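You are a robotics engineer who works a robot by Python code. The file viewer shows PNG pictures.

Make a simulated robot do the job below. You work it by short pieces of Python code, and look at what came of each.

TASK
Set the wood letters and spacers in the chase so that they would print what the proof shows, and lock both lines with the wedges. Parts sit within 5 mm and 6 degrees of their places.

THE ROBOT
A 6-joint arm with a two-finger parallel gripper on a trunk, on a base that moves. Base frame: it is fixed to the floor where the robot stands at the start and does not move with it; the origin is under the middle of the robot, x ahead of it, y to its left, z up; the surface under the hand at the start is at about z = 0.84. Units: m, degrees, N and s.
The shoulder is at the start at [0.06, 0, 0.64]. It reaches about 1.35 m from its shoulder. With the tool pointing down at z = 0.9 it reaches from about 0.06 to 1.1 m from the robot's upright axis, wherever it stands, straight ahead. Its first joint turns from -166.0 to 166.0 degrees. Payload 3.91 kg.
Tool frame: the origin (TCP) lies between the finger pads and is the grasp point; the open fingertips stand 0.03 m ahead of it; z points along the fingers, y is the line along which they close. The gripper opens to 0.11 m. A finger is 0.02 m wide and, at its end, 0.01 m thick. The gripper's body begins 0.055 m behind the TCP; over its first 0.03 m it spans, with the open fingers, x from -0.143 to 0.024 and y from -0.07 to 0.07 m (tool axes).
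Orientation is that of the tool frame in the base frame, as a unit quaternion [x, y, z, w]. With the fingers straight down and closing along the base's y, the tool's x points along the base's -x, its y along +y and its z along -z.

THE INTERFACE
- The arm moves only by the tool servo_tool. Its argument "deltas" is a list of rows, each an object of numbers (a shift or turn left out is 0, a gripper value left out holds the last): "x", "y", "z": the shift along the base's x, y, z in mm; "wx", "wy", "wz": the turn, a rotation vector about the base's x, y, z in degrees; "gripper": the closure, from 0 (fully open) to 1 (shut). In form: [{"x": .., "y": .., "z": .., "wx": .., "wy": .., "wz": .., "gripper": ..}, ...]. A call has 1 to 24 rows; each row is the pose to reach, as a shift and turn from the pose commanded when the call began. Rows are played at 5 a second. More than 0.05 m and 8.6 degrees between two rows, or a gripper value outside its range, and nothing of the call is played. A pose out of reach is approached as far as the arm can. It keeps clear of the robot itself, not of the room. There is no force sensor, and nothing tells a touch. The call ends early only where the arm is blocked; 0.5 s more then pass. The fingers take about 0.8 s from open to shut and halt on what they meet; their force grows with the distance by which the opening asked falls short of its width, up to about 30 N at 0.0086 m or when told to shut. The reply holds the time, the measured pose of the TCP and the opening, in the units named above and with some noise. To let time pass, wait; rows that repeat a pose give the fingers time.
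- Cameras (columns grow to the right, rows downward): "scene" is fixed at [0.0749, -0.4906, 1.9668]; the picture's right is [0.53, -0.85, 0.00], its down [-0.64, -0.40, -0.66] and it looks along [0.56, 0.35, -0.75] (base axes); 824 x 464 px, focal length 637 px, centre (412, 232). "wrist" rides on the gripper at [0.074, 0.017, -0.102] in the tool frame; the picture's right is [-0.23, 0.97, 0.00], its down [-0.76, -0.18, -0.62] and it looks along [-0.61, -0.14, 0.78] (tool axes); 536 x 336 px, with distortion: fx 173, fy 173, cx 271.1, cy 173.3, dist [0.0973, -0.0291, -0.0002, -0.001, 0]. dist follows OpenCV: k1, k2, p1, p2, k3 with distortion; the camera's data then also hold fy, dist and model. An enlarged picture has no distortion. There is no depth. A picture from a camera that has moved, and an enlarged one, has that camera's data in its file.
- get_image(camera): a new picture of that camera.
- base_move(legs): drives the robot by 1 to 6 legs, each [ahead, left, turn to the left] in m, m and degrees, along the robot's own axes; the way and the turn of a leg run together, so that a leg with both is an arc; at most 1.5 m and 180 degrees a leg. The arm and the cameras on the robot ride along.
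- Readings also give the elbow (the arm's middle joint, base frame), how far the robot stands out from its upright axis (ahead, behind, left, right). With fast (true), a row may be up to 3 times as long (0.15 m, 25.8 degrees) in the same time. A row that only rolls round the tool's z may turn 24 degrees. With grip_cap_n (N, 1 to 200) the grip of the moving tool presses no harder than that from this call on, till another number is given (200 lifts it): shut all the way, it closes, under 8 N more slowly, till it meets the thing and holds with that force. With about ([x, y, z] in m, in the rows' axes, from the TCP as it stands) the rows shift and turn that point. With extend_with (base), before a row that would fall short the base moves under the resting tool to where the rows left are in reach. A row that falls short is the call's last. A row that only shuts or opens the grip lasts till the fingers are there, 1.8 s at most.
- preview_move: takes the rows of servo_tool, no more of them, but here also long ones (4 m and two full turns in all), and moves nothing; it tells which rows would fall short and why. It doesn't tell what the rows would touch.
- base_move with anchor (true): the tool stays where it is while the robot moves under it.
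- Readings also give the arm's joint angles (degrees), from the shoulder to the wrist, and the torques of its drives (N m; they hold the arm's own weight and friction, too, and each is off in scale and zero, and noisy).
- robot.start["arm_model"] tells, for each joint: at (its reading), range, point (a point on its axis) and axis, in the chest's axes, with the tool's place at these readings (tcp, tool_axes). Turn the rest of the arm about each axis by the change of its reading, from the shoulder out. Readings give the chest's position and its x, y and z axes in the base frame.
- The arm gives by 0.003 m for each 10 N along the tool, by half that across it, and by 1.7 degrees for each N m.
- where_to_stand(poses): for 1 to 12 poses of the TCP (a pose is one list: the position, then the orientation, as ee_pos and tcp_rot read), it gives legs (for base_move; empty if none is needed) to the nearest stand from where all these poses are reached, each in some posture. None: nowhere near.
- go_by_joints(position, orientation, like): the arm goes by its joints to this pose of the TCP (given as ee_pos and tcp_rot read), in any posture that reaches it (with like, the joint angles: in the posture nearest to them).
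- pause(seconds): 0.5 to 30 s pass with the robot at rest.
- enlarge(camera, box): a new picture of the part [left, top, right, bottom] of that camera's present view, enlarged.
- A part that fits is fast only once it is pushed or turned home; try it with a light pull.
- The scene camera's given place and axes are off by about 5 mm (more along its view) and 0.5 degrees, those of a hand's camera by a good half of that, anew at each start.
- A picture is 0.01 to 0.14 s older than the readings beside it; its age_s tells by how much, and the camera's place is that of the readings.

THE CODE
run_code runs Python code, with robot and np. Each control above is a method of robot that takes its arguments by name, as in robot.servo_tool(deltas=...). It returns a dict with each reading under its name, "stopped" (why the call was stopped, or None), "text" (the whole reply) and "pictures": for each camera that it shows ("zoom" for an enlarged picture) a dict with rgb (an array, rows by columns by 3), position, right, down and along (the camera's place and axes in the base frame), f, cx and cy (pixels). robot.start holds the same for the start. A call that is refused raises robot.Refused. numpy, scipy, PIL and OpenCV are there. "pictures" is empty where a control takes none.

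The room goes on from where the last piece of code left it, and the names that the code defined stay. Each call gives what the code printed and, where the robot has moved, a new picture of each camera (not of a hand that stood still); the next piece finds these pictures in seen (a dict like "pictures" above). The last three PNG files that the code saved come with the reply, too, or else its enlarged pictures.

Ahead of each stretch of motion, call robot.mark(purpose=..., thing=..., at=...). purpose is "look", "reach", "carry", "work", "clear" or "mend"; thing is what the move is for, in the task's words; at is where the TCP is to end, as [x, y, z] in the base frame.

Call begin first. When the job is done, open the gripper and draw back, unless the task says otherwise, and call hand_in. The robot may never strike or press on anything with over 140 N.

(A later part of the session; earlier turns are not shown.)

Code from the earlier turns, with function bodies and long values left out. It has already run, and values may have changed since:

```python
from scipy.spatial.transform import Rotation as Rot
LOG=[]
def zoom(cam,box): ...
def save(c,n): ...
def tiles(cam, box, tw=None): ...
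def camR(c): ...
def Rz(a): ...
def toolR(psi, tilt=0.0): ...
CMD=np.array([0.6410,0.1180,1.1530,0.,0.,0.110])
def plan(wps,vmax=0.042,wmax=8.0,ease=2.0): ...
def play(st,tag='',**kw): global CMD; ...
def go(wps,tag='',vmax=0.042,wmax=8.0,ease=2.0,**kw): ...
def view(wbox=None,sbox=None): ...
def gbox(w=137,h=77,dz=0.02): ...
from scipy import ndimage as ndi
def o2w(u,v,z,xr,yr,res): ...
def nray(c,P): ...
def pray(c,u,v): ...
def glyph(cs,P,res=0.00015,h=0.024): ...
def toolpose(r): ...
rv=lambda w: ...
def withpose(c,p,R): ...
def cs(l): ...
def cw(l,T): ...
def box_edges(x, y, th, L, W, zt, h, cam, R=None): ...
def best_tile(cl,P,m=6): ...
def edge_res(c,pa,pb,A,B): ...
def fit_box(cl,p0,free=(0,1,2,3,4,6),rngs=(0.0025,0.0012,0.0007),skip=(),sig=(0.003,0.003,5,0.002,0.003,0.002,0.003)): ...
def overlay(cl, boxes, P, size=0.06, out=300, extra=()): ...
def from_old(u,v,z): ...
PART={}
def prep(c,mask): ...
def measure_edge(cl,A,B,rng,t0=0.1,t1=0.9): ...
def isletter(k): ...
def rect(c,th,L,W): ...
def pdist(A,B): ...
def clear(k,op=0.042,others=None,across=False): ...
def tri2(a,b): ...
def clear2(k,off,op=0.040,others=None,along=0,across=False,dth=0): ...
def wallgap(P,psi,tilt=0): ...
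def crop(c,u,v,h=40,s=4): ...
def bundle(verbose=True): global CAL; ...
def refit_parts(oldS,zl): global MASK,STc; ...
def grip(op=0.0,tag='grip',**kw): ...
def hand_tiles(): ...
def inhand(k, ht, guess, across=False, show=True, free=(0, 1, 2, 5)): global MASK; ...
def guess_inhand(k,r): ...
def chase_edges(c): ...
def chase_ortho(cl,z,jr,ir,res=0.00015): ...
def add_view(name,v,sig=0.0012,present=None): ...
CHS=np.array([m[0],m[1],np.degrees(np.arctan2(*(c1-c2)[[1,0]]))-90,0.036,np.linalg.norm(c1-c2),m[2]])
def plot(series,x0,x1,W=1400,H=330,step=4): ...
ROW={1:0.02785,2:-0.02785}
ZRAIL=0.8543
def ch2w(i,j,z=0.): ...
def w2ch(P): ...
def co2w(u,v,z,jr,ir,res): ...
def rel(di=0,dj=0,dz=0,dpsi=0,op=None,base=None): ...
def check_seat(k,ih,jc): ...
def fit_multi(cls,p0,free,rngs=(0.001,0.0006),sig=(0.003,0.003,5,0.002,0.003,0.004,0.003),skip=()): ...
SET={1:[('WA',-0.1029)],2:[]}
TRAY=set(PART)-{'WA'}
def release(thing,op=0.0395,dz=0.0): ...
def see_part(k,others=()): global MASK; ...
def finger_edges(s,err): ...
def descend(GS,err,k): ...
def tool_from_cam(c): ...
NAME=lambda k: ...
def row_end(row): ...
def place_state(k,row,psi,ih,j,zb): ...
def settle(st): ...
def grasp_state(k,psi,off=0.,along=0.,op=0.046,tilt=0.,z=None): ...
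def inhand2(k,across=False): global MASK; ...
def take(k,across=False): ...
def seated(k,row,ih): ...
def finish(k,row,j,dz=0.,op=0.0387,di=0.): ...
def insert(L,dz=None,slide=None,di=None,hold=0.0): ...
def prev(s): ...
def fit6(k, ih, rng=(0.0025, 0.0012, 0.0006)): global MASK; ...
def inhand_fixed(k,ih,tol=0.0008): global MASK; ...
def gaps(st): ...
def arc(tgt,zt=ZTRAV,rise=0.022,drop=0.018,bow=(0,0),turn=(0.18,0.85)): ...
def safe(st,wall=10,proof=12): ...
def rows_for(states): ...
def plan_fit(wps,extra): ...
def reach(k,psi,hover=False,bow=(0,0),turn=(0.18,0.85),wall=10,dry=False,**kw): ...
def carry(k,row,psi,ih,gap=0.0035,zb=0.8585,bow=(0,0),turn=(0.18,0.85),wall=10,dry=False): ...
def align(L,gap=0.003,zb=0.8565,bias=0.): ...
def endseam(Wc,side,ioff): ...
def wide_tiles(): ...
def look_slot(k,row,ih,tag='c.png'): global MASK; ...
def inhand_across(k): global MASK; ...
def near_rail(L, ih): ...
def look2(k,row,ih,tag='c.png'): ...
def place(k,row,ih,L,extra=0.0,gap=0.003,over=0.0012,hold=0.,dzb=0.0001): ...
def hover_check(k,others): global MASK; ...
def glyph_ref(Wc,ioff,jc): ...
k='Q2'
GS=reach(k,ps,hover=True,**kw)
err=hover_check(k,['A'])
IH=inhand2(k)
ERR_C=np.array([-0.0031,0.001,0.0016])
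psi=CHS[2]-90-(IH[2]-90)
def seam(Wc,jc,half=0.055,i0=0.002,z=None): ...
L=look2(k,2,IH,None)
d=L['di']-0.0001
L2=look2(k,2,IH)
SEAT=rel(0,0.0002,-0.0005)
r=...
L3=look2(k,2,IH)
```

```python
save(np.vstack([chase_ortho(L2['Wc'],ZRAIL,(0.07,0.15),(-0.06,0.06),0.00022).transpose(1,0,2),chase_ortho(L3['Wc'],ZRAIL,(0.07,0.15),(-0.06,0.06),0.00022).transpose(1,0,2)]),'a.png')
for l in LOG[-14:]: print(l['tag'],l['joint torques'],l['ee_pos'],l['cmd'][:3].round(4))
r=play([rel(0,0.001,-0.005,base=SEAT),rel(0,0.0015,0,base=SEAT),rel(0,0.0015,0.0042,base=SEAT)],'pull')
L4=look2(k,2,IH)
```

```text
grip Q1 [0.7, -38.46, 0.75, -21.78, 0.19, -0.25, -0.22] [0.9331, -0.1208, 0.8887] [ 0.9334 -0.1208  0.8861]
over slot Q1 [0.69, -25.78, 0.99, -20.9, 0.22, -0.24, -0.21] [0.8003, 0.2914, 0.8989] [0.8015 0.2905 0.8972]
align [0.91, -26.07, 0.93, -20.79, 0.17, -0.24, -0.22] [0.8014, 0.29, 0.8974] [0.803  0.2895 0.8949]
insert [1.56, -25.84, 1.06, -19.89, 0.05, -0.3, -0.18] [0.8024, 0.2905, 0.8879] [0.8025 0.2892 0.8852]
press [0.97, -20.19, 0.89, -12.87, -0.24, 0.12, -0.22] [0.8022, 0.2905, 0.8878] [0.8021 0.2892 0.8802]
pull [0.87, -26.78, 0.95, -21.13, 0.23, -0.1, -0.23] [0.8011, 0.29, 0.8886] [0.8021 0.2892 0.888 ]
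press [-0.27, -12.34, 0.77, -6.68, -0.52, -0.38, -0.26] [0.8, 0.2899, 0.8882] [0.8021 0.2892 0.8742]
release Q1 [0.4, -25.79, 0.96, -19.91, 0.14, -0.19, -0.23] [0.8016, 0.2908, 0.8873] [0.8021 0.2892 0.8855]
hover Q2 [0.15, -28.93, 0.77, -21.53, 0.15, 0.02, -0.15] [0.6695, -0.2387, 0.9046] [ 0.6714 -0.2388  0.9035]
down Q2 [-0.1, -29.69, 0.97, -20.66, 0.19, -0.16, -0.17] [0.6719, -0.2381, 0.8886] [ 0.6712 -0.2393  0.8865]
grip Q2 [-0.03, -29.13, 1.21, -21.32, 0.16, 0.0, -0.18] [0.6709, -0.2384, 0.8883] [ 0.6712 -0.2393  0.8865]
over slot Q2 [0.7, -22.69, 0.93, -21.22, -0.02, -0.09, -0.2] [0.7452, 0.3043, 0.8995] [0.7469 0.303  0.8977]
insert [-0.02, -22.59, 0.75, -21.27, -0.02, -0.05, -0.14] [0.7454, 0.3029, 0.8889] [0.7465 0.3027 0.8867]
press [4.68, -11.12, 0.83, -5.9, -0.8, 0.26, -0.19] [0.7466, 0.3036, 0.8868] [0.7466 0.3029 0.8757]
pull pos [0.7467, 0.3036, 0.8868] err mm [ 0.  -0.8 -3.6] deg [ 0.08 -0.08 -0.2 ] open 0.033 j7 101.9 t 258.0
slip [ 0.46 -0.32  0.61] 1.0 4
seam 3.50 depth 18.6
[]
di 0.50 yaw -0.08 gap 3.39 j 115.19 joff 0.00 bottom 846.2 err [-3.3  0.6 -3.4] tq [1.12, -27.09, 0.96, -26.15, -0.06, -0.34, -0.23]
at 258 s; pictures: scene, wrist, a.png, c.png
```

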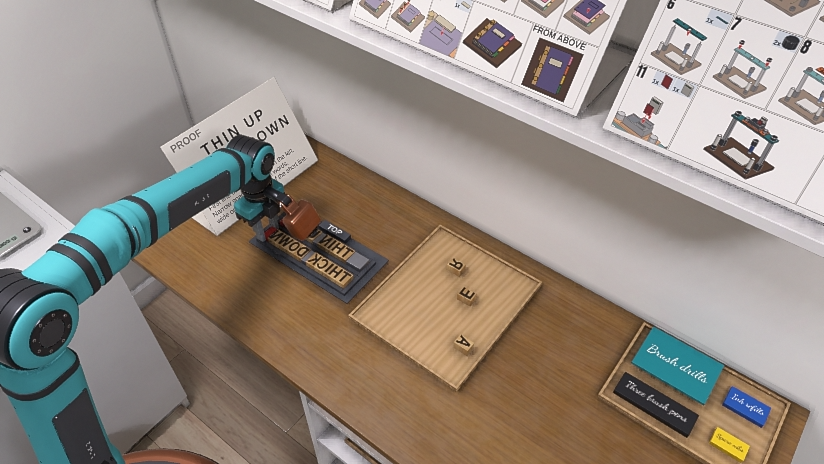

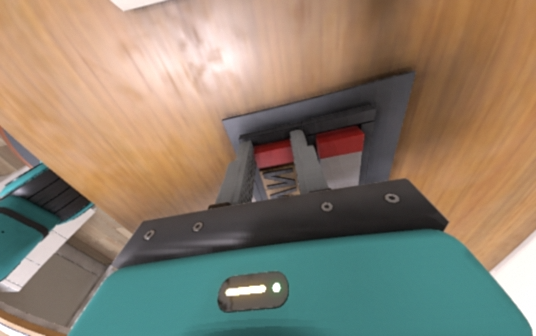

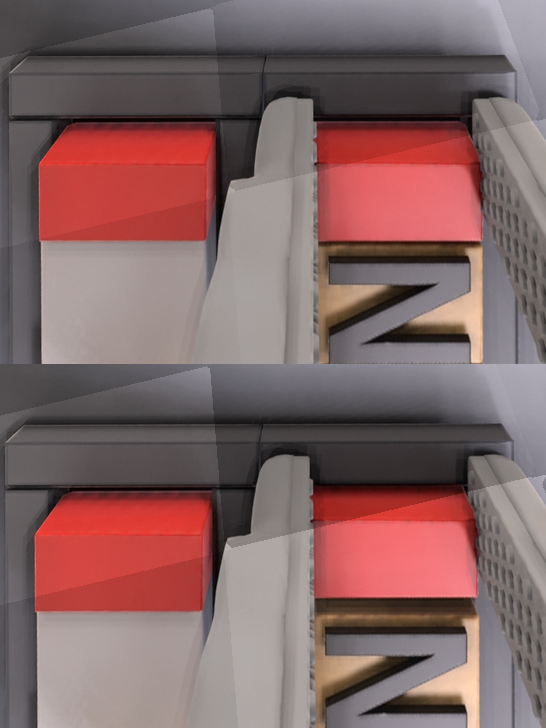

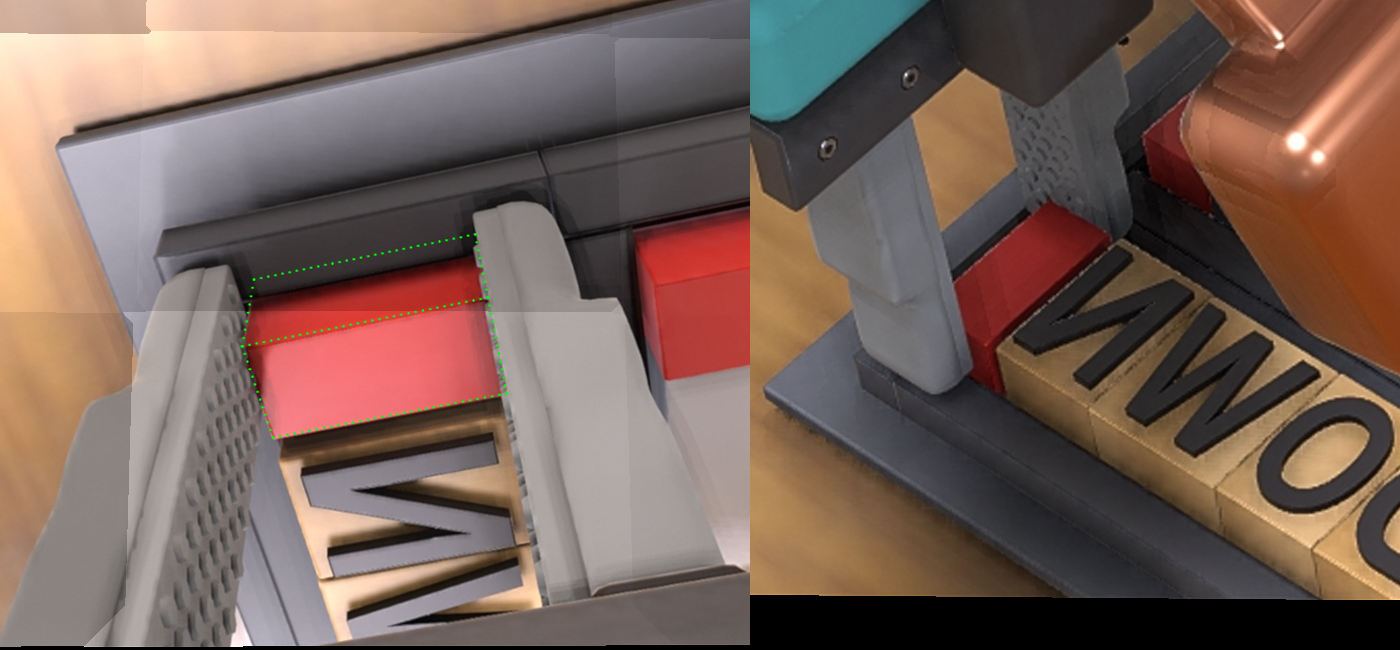

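```python
sv=cs(tiles('scene',gbox(dz=-0.01)))
wt=wide_tiles();Ta=toolpose(LOG[-1]);Tb=tool_from_cam(wt[0])
T=((Ta[0]+Tb[0])/2,Rot.from_matrix([Ta[1],Tb[1]]).mean().as_matrix());Wc=cw(wt,T)
c=ch2w(0,0.112,0.86)
save(np.hstack([overlay(Wc,[],c,0.16,(750,650)),overlay(sv,[],c,0.16,(650,650))]),'c.png')
for l in LOG[-30:]:
    print(l['tag'],np.round(l['cmd'],4),l['ee_pos'],l['opening'],l['joint torques'])
```

```text
grip O [ 9.422000e-01 -5.790000e-02  8.867000e-01  1.268918e+02  0.000000e+00
  0.000000e+00] [0.9407, -0.0571, 0.888] 0.0333 [-0.03, -40.23, 0.82, -21.15, 0.11, -0.06, -0.15]
over slot O [ 0.7411  0.2225  0.897  85.8566  0.      0.    ] [0.7394, 0.222, 0.898] 0.0333 [0.66, -21.75, 1.12, -20.68, 0.15, -0.22, -0.23]
insert [ 0.7409  0.218   0.8861 85.8566  0.      0.    ] [0.7397, 0.2189, 0.8883] 0.0333 [1.5, -21.48, 1.03, -20.38, 0.04, -0.13, -0.25]
release O [7.40900e-01 2.18000e-01 8.86100e-01 8.58566e+01 0.00000e+00 3.95000e-02] [0.7398, 0.2173, 0.8874] 0.0389 [-0.32, -22.03, 0.82, -20.77, 0.18, -0.08, -0.12]
down W [  0.7455  -0.0868   0.8867 -12.4266   0.       0.046 ] [0.7442, -0.0859, 0.8888] 0.046 [-0.05, -27.98, 1.1, -20.83, 0.11, -0.28, -0.12]
grip W [  0.7455  -0.0868   0.8867 -12.4266   0.       0.    ] [0.7452, -0.0858, 0.8894] 0.0331 [-0.39, -27.7, 0.77, -20.47, 0.16, -0.45, -0.14]
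over slot W [  0.7428   0.2507   0.8982 -94.1928   0.       0.    ] [0.741, 0.2525, 0.9006] 0.0331 [0.74, -21.68, 0.72, -20.56, -0.03, -0.2, -0.24]
insert [  0.7425   0.2449   0.8858 -94.6028   0.       0.    ] [0.7414, 0.246, 0.8873] 0.0331 [1.86, -22.48, 1.13, -20.28, -0.25, -0.01, -0.16]
release W [ 7.42500e-01  2.44900e-01  8.85800e-01 -9.46028e+01  0.00000e+00
  3.95000e-02] [0.7409, 0.2457, 0.8869] 0.041 [-0.04, -22.29, 1.08, -20.78, 0.01, -0.11, -0.16]
down N2 [  0.6613  -0.184    0.8867 -20.8303   0.       0.044 ] [0.6613, -0.1844, 0.8879] 0.0435 [0.8, -26.2, 0.83, -20.94, 0.14, -0.34, -0.2]
grip N2 [  0.6613  -0.184    0.8867 -20.8303   0.       0.    ] [0.6618, -0.1847, 0.8877] 0.0331 [-0.65, -26.03, 1.03, -19.72, 0.27, -0.11, -0.17]
over slot N2 [  0.7452   0.2821   0.8973 -94.0686   0.       0.    ] [0.7447, 0.2837, 0.8991] 0.0331 [0.18, -22.17, 0.81, -21.23, 0.04, -0.08, -0.22]
insert [  0.7451   0.2771   0.8861 -94.0686   0.       0.    ] [0.745, 0.2777, 0.8868] 0.0331 [1.99, -21.99, 0.99, -20.79, -0.51, -0.2, -0.19]
release N2 [ 7.45100e-01  2.77100e-01  8.86100e-01 -9.40686e+01  0.00000e+00
  3.95000e-02] [0.7456, 0.277, 0.8873] 0.0392 [-0.23, -22.92, 1.07, -20.69, -0.06, -0.16, -0.16]
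down Q1 [ 9.334e-01 -1.208e-01  8.861e-01 -1.911e+02  1.200e+01  4.500e-02] [0.9324, -0.1202, 0.8879] 0.0451 [0.16, -38.1, 0.63, -21.13, 0.19, -0.38, -0.2]
grip Q1 [ 9.334e-01 -1.208e-01  8.861e-01 -1.911e+02  1.200e+01  0.000e+00] [0.9331, -0.1208, 0.8887] 0.0332 [0.7, -38.46, 0.75, -21.78, 0.19, -0.25, -0.22]
over slot Q1 [  0.8015   0.2905   0.8972 -94.6983  12.       0.    ] [0.8003, 0.2914, 0.8989] 0.0332 [0.69, -25.78, 0.99, -20.9, 0.22, -0.24, -0.21]
align [  0.803    0.2895   0.8949 -94.6983  12.       0.    ] [0.8014, 0.29, 0.8974] 0.0332 [0.91, -26.07, 0.93, -20.79, 0.17, -0.24, -0.22]
insert [  0.8025   0.2892   0.8852 -94.6983  12.       0.    ] [0.8024, 0.2905, 0.8879] 0.0332 [1.56, -25.84, 1.06, -19.89, 0.05, -0.3, -0.18]
press [  0.8021   0.2892   0.8802 -94.6983  12.       0.    ] [0.8022, 0.2905, 0.8878] 0.0332 [0.97, -20.19, 0.89, -12.87, -0.24, 0.12, -0.22]
pull [  0.8021   0.2892   0.888  -94.6983  12.       0.    ] [0.8011, 0.29, 0.8886] 0.0332 [0.87, -26.78, 0.95, -21.13, 0.23, -0.1, -0.23]
press [  0.8021   0.2892   0.8742 -94.6983  12.       0.    ] [0.8, 0.2899, 0.8882] 0.0331 [-0.27, -12.34, 0.77, -6.68, -0.52, -0.38, -0.26]
release Q1 [ 8.02100e-01  2.89200e-01  8.85500e-01 -9.46983e+01  1.20000e+01
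  4.00000e-02] [0.8016, 0.2908, 0.8873] 0.0398 [0.4, -25.79, 0.96, -19.91, 0.14, -0.19, -0.23]
hover Q2 [ 6.71400e-01 -2.38800e-01  9.03500e-01  5.81731e+01  0.00000e+00
  4.30000e-02] [0.6695, -0.2387, 0.9046] 0.0431 [0.15, -28.93, 0.77, -21.53, 0.15, 0.02, -0.15]
down Q2 [ 6.71200e-01 -2.39300e-01  8.86500e-01  5.81731e+01  0.00000e+00
  4.30000e-02] [0.6719, -0.2381, 0.8886] 0.0431 [-0.1, -29.69, 0.97, -20.66, 0.19, -0.16, -0.17]
grip Q2 [ 0.6712 -0.2393  0.8865 58.1731  0.      0.    ] [0.6709, -0.2384, 0.8883] 0.033 [-0.03, -29.13, 1.21, -21.32, 0.16, 0.0, -0.18]
over slot Q2 [  0.7469   0.303    0.8977 -94.0125   0.       0.    ] [0.7452, 0.3043, 0.8995] 0.033 [0.7, -22.69, 0.93, -21.22, -0.02, -0.09, -0.2]
insert [  0.7465   0.3027   0.8867 -94.0125   0.       0.    ] [0.7454, 0.3029, 0.8889] 0.033 [-0.02, -22.59, 0.75, -21.27, -0.02, -0.05, -0.14]
press [  0.7466   0.3029   0.8757 -94.0125   0.       0.    ] [0.7466, 0.3036, 0.8868] 0.033 [4.68, -11.12, 0.83, -5.9, -0.8, 0.26, -0.19]
pull [  0.7467   0.3044   0.8904 -94.0125   0.       0.    ] [0.7467, 0.3036, 0.8868] 0.033 [1.12, -27.09, 0.96, -26.15, -0.06, -0.34, -0.23]
at 258 s; pictures: c.png
```

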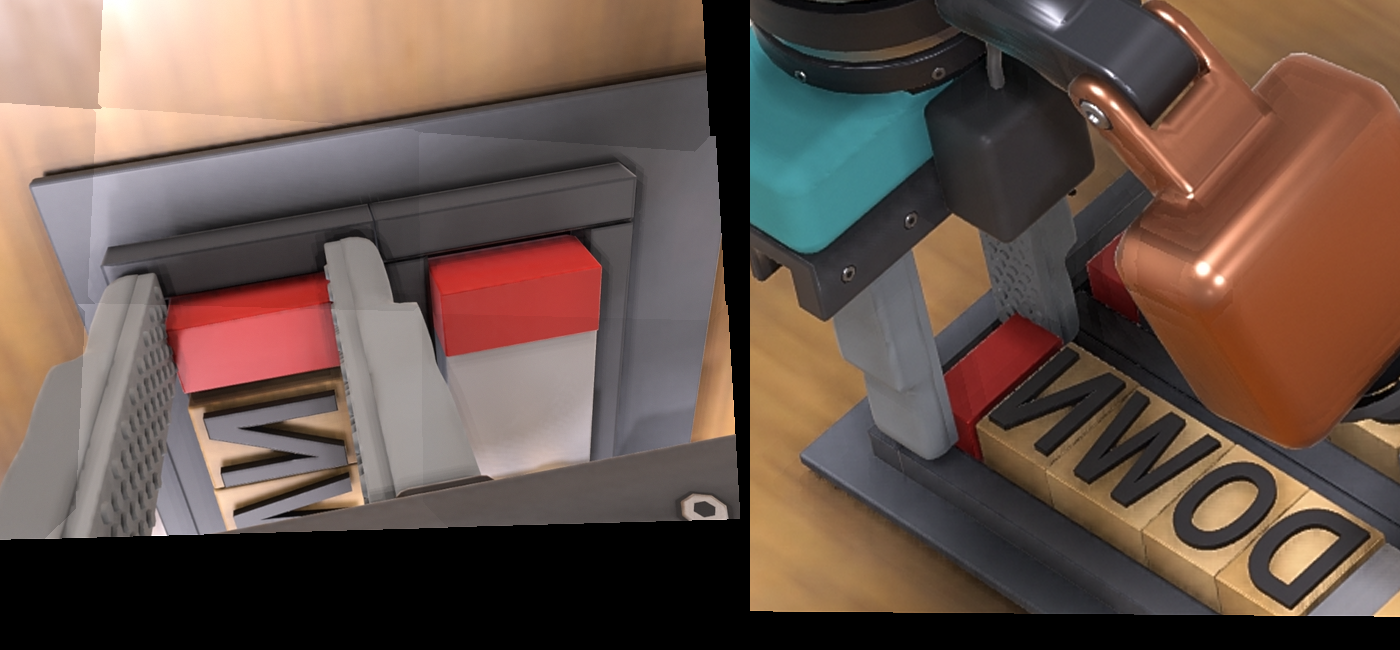

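```python
SET[2].append(('Q2',0.1155))
s0=rel(0,0.001,-0.0002,base=SEAT)
up=rel(0,0.001,0.024,op=0.041,base=SEAT)
robot.mark(purpose='clear',thing='wedge of the second line',at=[float(x) for x in up[:3]])
s1=s0.copy();s1[5]=0.041
play([s0,s1],'release Q2')
print(LOG[-1]['joint torques'])
print('TCP cmd in chase',w2ch(SEAT))
tq=rel(0.0557,-0.0015,0.0,op=0.041,base=SEAT);tq[3]=-94.2
robot.mark(purpose='reach',thing='wedge of the first line',at=[float(x) for x in tq[:3]])
w1=rel(0.0,0.001,0.016,op=0.041,base=SEAT)
w2=rel(0.012,0.0005,0.027,op=0.041,base=SEAT)
w3=rel(-0.012,0,0.027,base=tq)
w4=rel(0,0,0.017,base=tq)
go([w1,w2,w3,w4],'hover Q1',vmax=0.025)
sv=cs(tiles('scene',gbox(dz=-0.02)))
wt=wide_tiles();Ta=toolpose(LOG[-1]);Tb=tool_from_cam(wt[0])
T=((Ta[0]+Tb[0])/2,Rot.from_matrix([Ta[1],Tb[1]]).mean().as_matrix());Wc=cw(wt,T)
c=ch2w(0.01,0.112,0.86)
P1=ch2w(ROW[1],0.113);P2=ch2w(ROW[2],0.1155)
b1=[P1[0],P1[1],CHS[2],0.0337,0.0157,0.866,0.019];b2=[P2[0],P2[1],CHS[2],0.0337,0.0157,0.8655,0.019]
save(np.hstack([overlay(Wc,[b1,b2],c,0.16,(750,650)),overlay(sv,[],c,0.16,(650,650))]),'c.png')
print(w2ch(T[0]),T[0])
```

```text
release Q2 pos [0.7468, 0.3034, 0.8869] err mm [ 0.2 -0.5  0.9] deg [ 0.08 -0.08 -0.2 ] open 0.0407 j7 101.8 t 258.6
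[-0.07, -22.63, 0.87, -21.08, -0.04, -0.03, -0.14]
TCP cmd in chase [-0.02514673  0.11997942]
hover Q1 pos [0.8001, 0.2974, 0.9048] err mm [-1.9  0.2  1.6] deg [ 0.08 -0.08 -0.01] open 0.0407 j7 100.6 t 260.2
[0.02915916 0.1189483 ] [0.80063197 0.29774807 0.90500459]
at 260 s; pictures: scene, wrist, c.png
```

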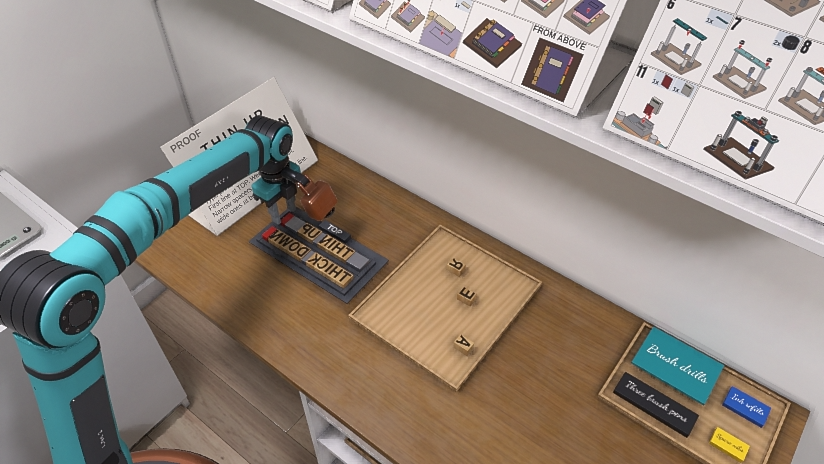

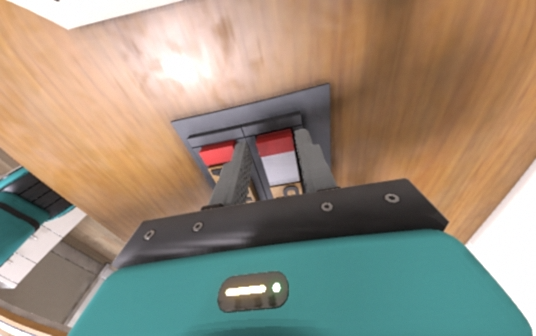

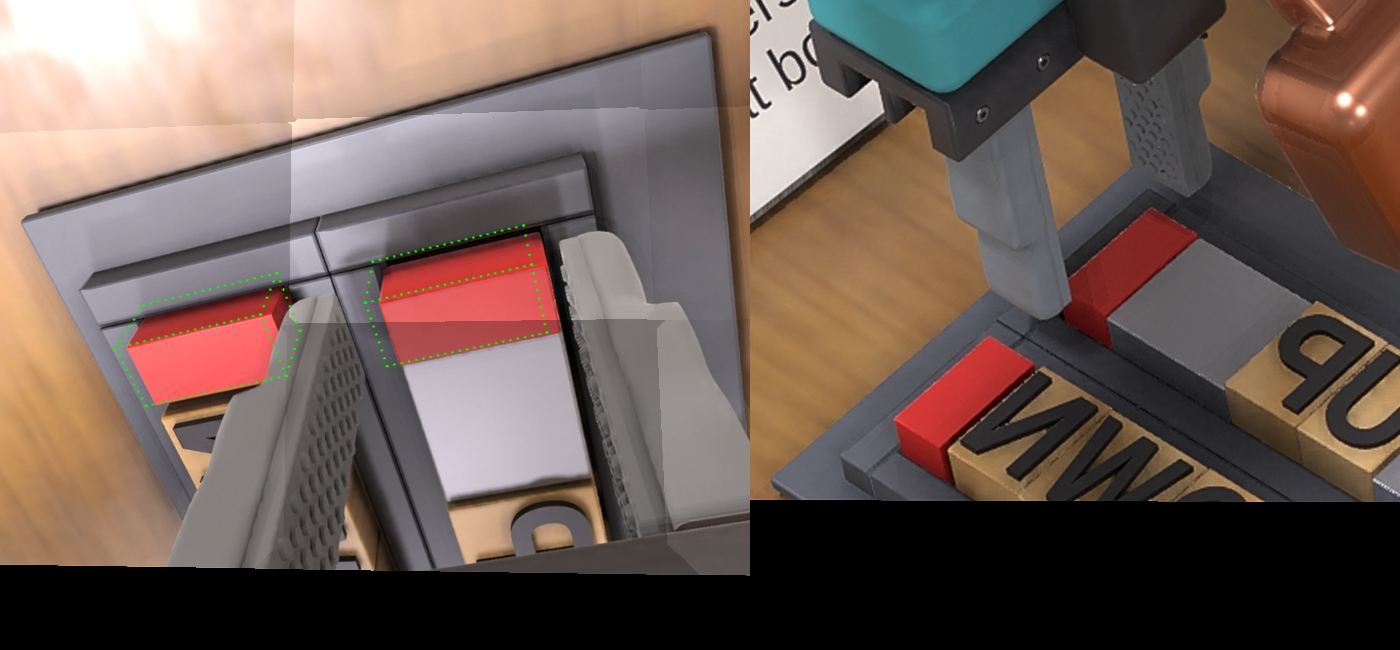

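```python
sm=seam(Wc,0.11)
MASK=False
out=[]
for b,row in((b1,1),(b2,2)):
    p0=np.array(b);p0[:2]+=(ch2w(sm[0],0)-ch2w(0,0))[:2]
    q,e,n=fit_box(Wc,p0,free=(0,1,2),rngs=(0.002,0.001,0.0006),skip=('b','v'),sig=(0.003,0.003,2,0.002,0.003,0.001,0.003))
    ij=w2ch(q);print(row,'i',((ij[0]-sm[0]-ROW[row])*1e3).round(2),'j',(ij[1]*1e3).round(2),'yaw',(q[2]-CHS[2]).round(2),e,n, 'rel TCP',((ij-w2ch(T[0]))*1e3).round(1));out.append(q)
save(overlay(Wc,out,ch2w(0.003,0.112,0.86),0.12,(1200,700)),'c.png')
sv2=cs(tiles('scene',[250,200,340,260]))
save(overlay(sv2,[],ch2w(0.0,0.105,0.86),0.12,(1000,800)),'d.png')
```

```text
seam 2.70 depth 105.7
1 i -0.0 j 112.16 yaw 0.32 0.86120988153189 4 rel TCP [ 1.4 -6.8]
2 i -0.4 j 114.94 yaw 0.29 0.4283678994719933 4 rel TCP [-54.7  -4. ]
at 260 s; pictures: c.png, d.png
```

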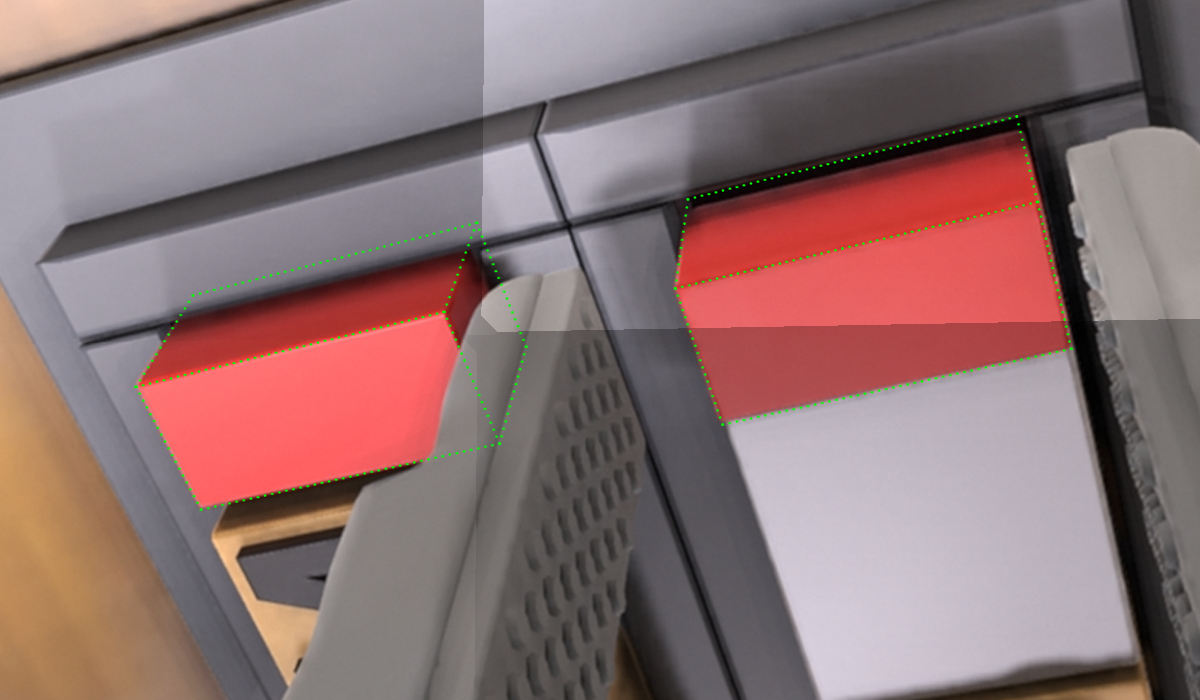

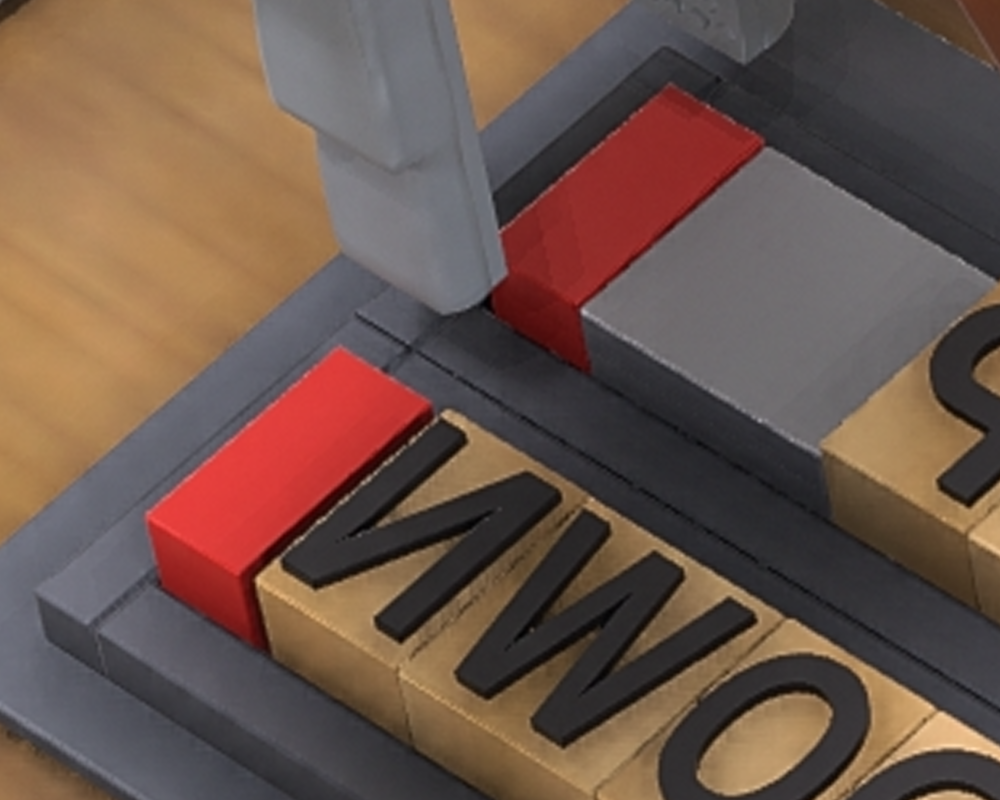

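```python
PART['Q1']=np.array(out[0])
G1=rel(0.0006,-0.0012,-0.0168)
print(G1)
go([G1],'down Q1',vmax=0.012)
grip(0,'regrip Q1',grip_cap_n=30)
print(LOG[-1]['joint torques'])
k='Q1'
IH=inhand2(k)
L=look2(k,1,IH)
```

```text
[ 8.02493415e-01  2.95932398e-01  8.86422561e-01 -9.42000000e+01
  0.00000000e+00  4.10000000e-02]
down Q1 pos [0.801, 0.2958, 0.8873] err mm [-1.5 -0.1  0.9] deg [ 0.08 -0.08 -0.01] open 0.0407 j7 100.5 t 261.4
regrip Q1 pos [0.8008, 0.2961, 0.8873] err mm [-1.7  0.2  0.9] deg [ 0.    0.   -0.01] open 0.0326 j7 100.6 t 261.9
[-0.77, -27.2, 0.97, -19.96, 0.06, 0.11, -0.16]
in hand Q1 [  5.06   0.1  -21.49] yaw 90.53 0.61 3 guess [  5.4   0.7 -21.5] 90.2
slip [ 0.   -0.45 -0.22] 0.76 4
seam 2.30 depth 101.2
[]
di 0.06 yaw 0.83 gap -16.73 j 112.77 joff 0.00 bottom 847.1 err [-3.4  0.8  1.2] tq [-0.77, -27.2, 0.97, -19.96, 0.06, 0.11, -0.16]
at 262 s; pictures: scene, wrist, b.png, c.png
```

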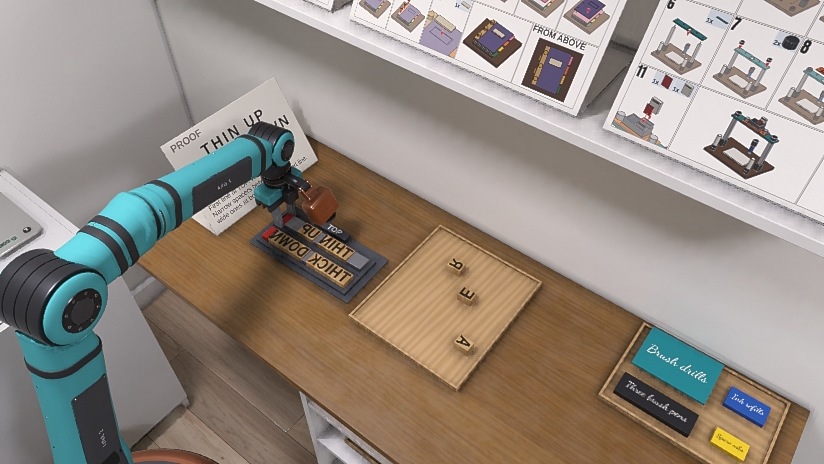

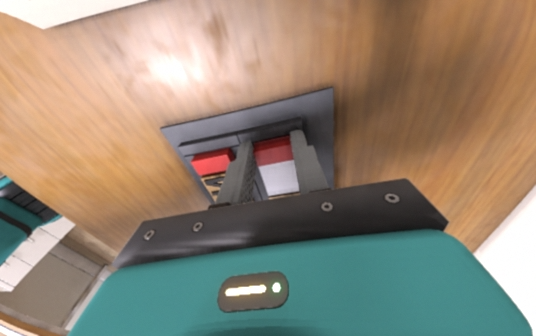

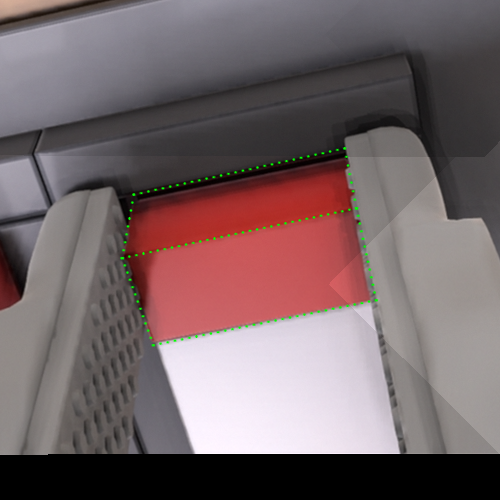

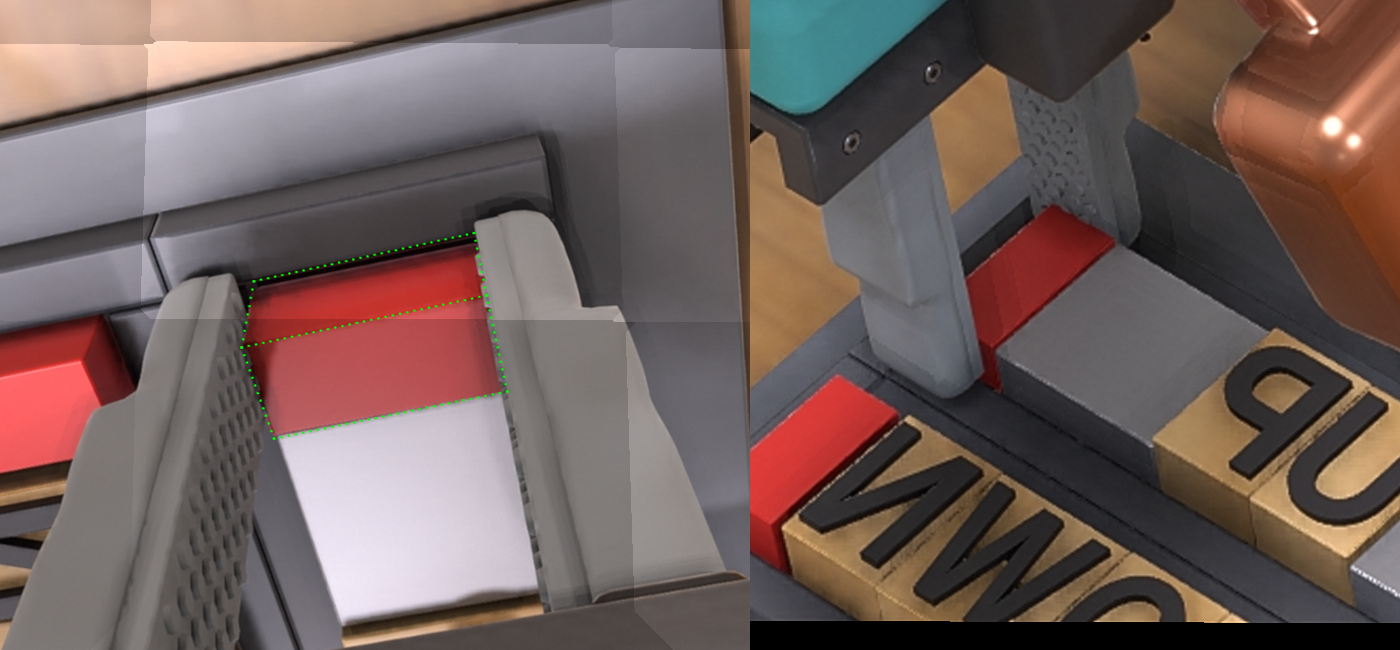

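```python
SEAT1=rel(0,0.0022,0,dpsi=-0.3)
robot.mark(purpose='work',thing='wedge of the first line',at=[float(x) for x in SEAT1[:3]+[-0.0015,0,0.0005]])
play([rel(0,0,0.0003,base=SEAT1),rel(0,0,-0.003,base=SEAT1),rel(0,0,-0.007,base=SEAT1),rel(0,0,-0.0105,base=SEAT1),rel(0,0,-0.013,base=SEAT1),rel(0,0,-0.013,base=SEAT1)],'press Q1')
L=look2(k,1,IH)
```

```text
press Q1 pos [0.8016, 0.2987, 0.8861] err mm [-1.1  0.6 12.7] deg [ 0.07 -0.25 -0.12] open 0.0326 j7 101.2 t 263.3
slip [ 0.02 -0.46 -0.46] 0.75 4
seam 2.70 depth 70.4
[]
di -0.05 yaw 0.43 gap -13.53 j 115.97 joff 0.00 bottom 846.7 err [-3.3  1.8 13.8] tq [1.63, -10.33, 1.01, -3.58, -0.21, -0.38, -0.07]
at 263 s; pictures: scene, wrist, c.png
```

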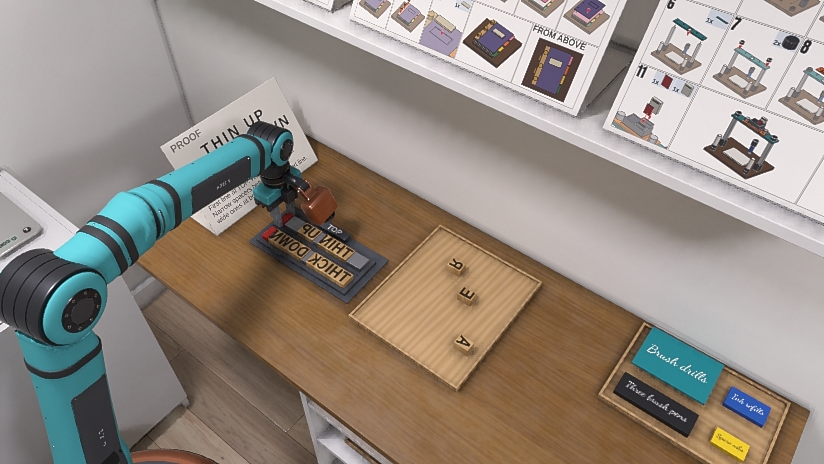

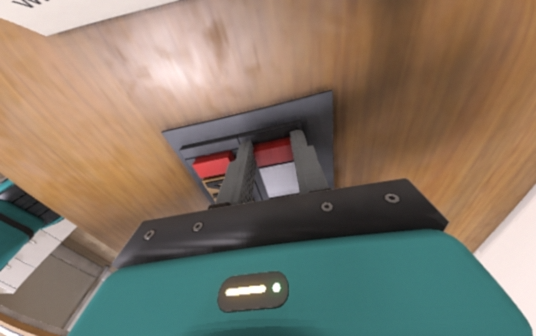

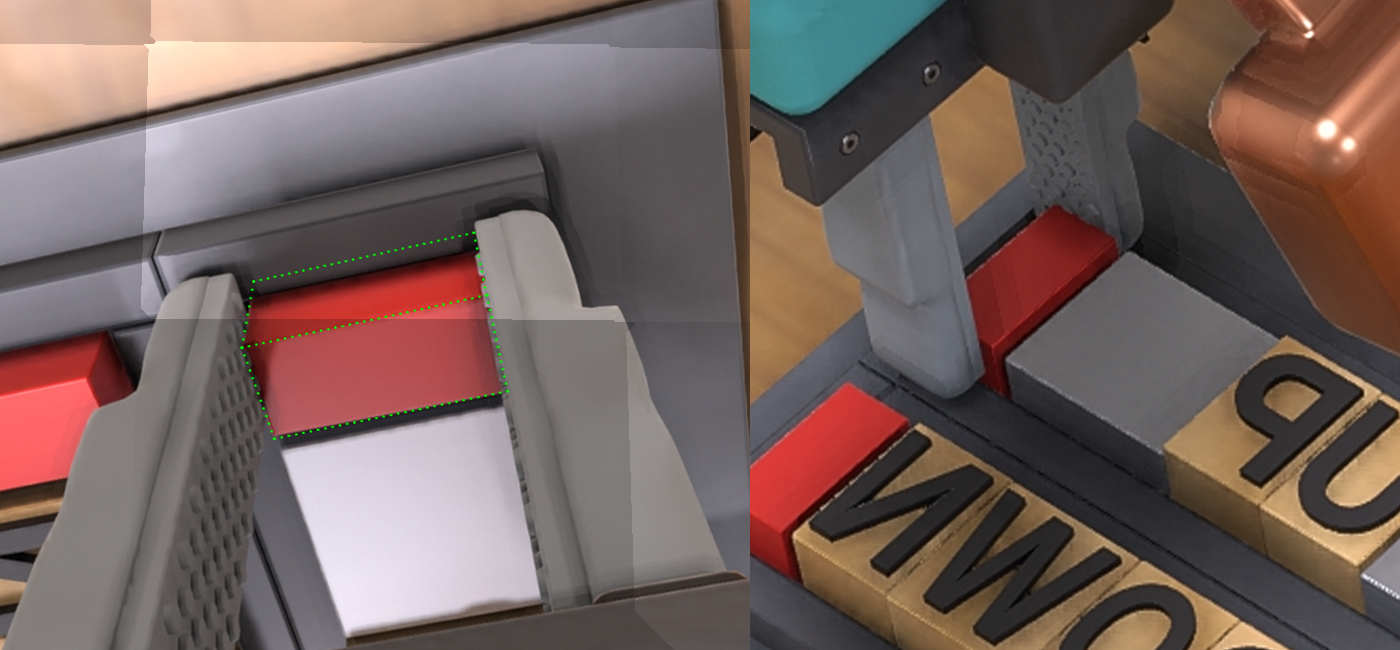

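```python
play([rel(0,0.0005,-0.006,base=SEAT1),rel(0,0.0005,0.0,base=SEAT1),rel(0,0.0005,0.004,base=SEAT1),rel(0,0.0005,0.004,base=SEAT1)],'pull Q1')
L=look2(k,1,IH)
```

```text
pull Q1 pos [0.8017, 0.2987, 0.8861] err mm [-1.   0.1 -4.3] deg [ 0.08 -0.08 -0.12] open 0.0326 j7 101.2 t 264.2
slip [ 0.03 -0.45 -0.37] 0.91 4
seam 2.90 depth 71.3
[]
di -0.08 yaw 0.42 gap -13.89 j 115.61 joff 0.00 bottom 846.4 err [-3.3  0.9 -3.5] tq [0.56, -31.19, 1.04, -26.01, -0.11, -0.43, -0.05]
at 264 s; pictures: scene, wrist, c.png
```

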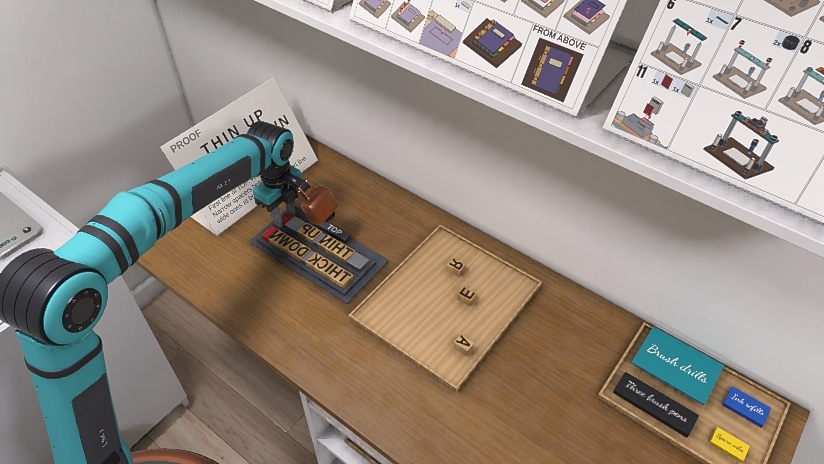

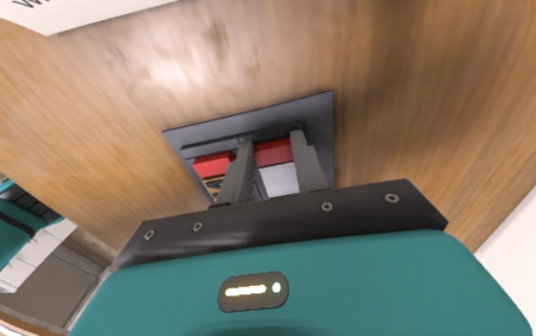

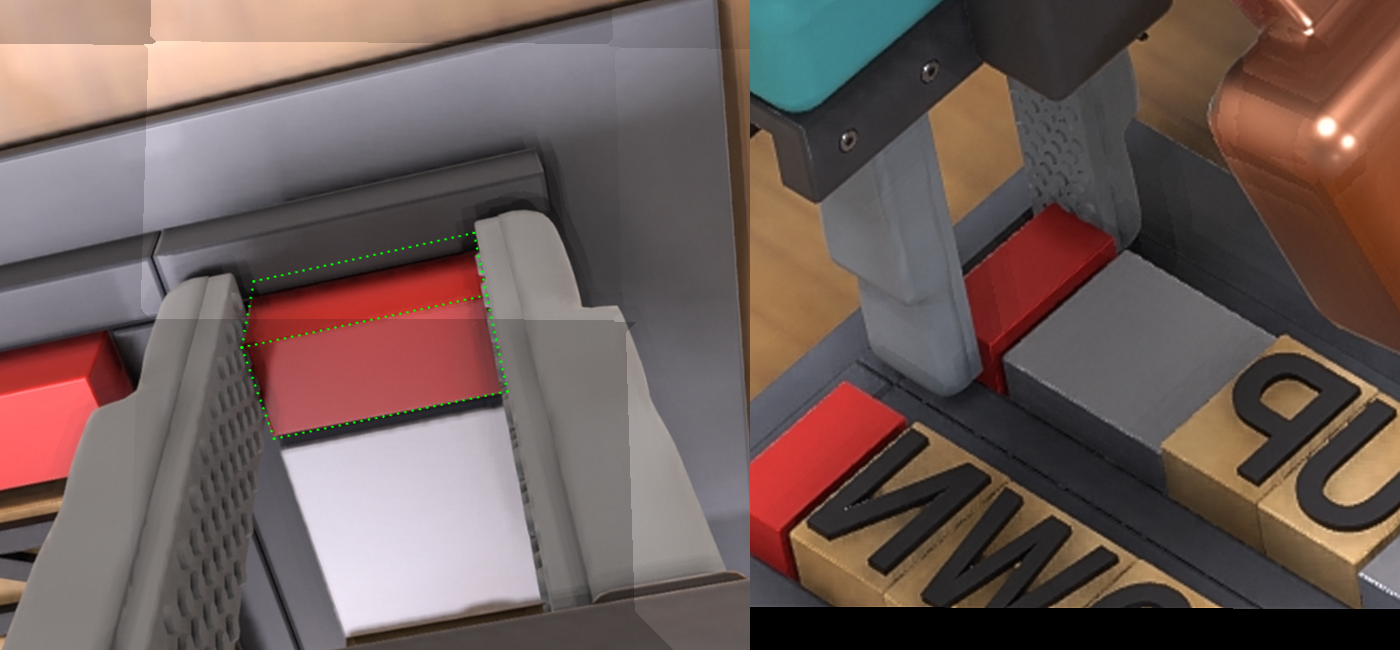

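```python
s0=rel(0,0.0005,-0.0006,base=SEAT1);s1=s0.copy();s1[5]=0.041
END=np.array([0.67,0.285,1.03,SEAT1[3],0,0.11])
robot.mark(purpose='clear',thing='wedge of the first line',at=[float(x) for x in END[:3]])
play([s0,s1],'release Q1')
w1=rel(0,0,0.022,base=s1)
w2=rel(-0.012,-0.002,0.06,op=0.06,base=s1)
go([w1,w2,END],'draw back',vmax=0.035)
sv=cs(tiles('scene',[240,195,400,310]))
im=chase_ortho(sv,0.866,(-0.15,0.15),(-0.08,0.09),res=0.00025)
save(im,'c.png')
save(np.ascontiguousarray(im[:,::-1]),'d.png')
```

```text
release Q1 pos [0.8011, 0.2987, 0.8866] err mm [-1.6  0.1  0.8] deg [-0.01 -0.16 -0.12] open 0.0408 j7 101.3 t 264.9
draw back pos [0.6694, 0.2854, 1.0326] err mm [-0.6  0.4  2.6] deg [ 0.07 -0.25 -0.12] open 0.1083 j7 101.4 t 267.2
at 267 s; pictures: scene, wrist, c.png, d.png
```

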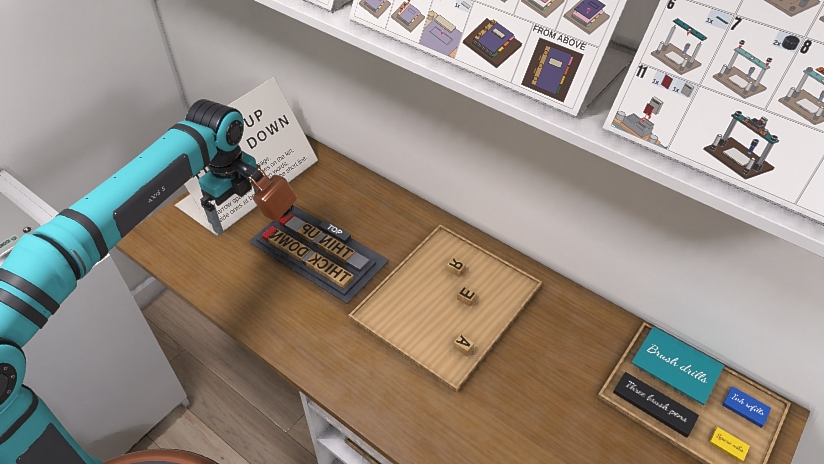

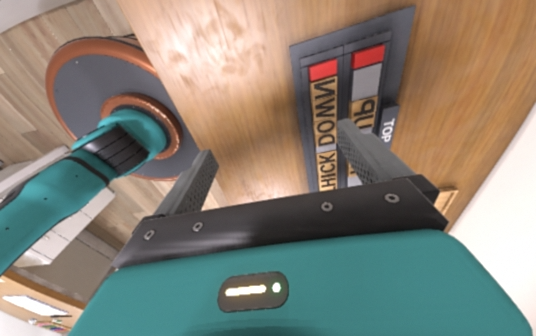

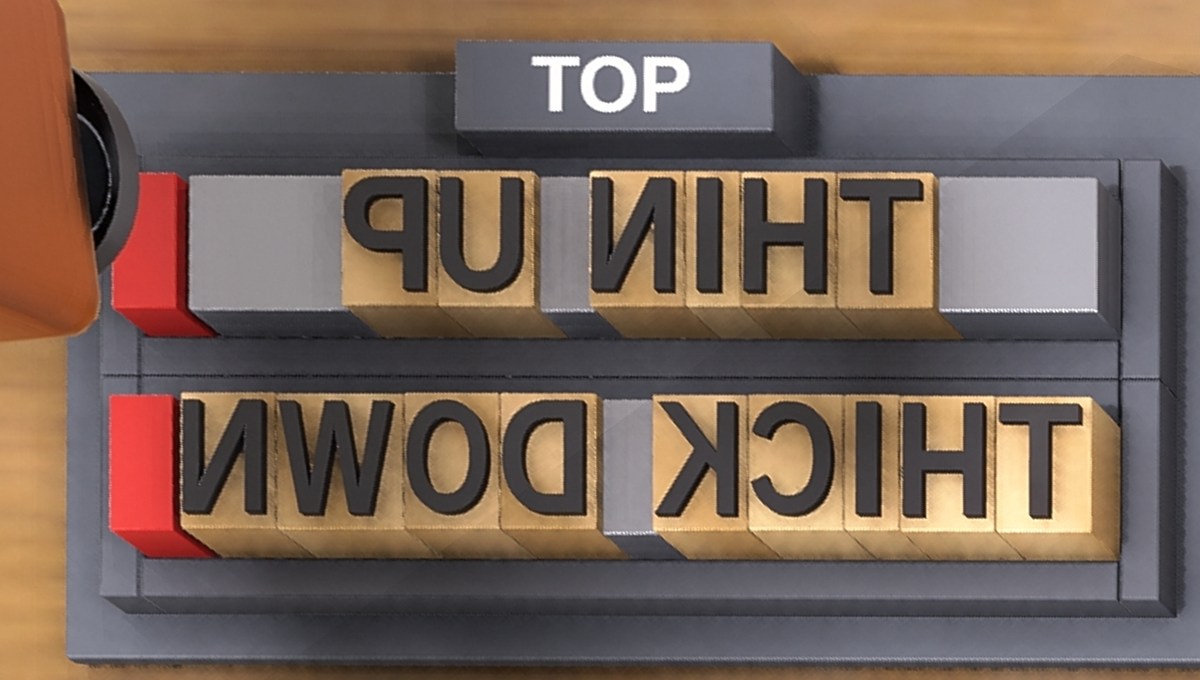

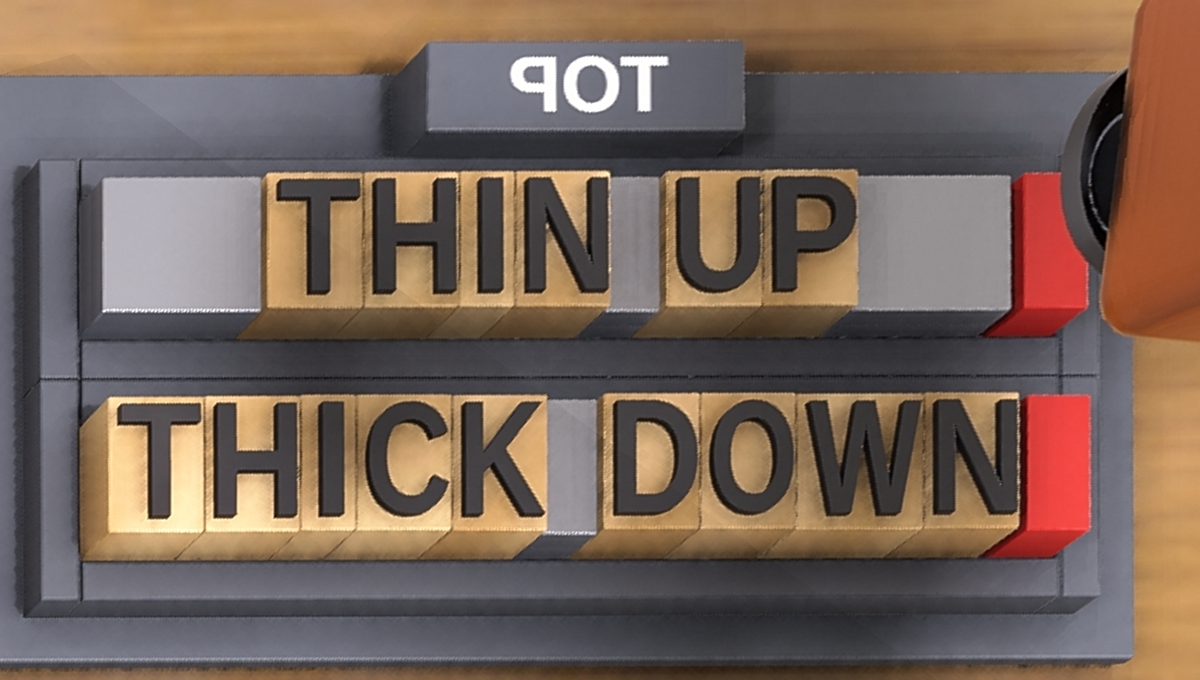

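```python
z=robot.enlarge(camera='wrist',box=[285,25,405,130])['pictures']['zoom']['rgb']
save(z,'c.png')
from PIL import Image
st=robot.start['pictures']['scene']['rgb']
a=np.array(Image.fromarray(st[70:245,150:330]).resize((900,875),Image.LANCZOS))
b=np.array(Image.fromarray(seen['scene']['rgb'][70:245,150:330]).resize((900,875),Image.LANCZOS))
save(np.hstack([a,b]),'d.png')
save(np.vstack([st,seen['scene']['rgb']]),'b.png')
```

```text
at 267 s; pictures: c.png, d.png, b.png
```

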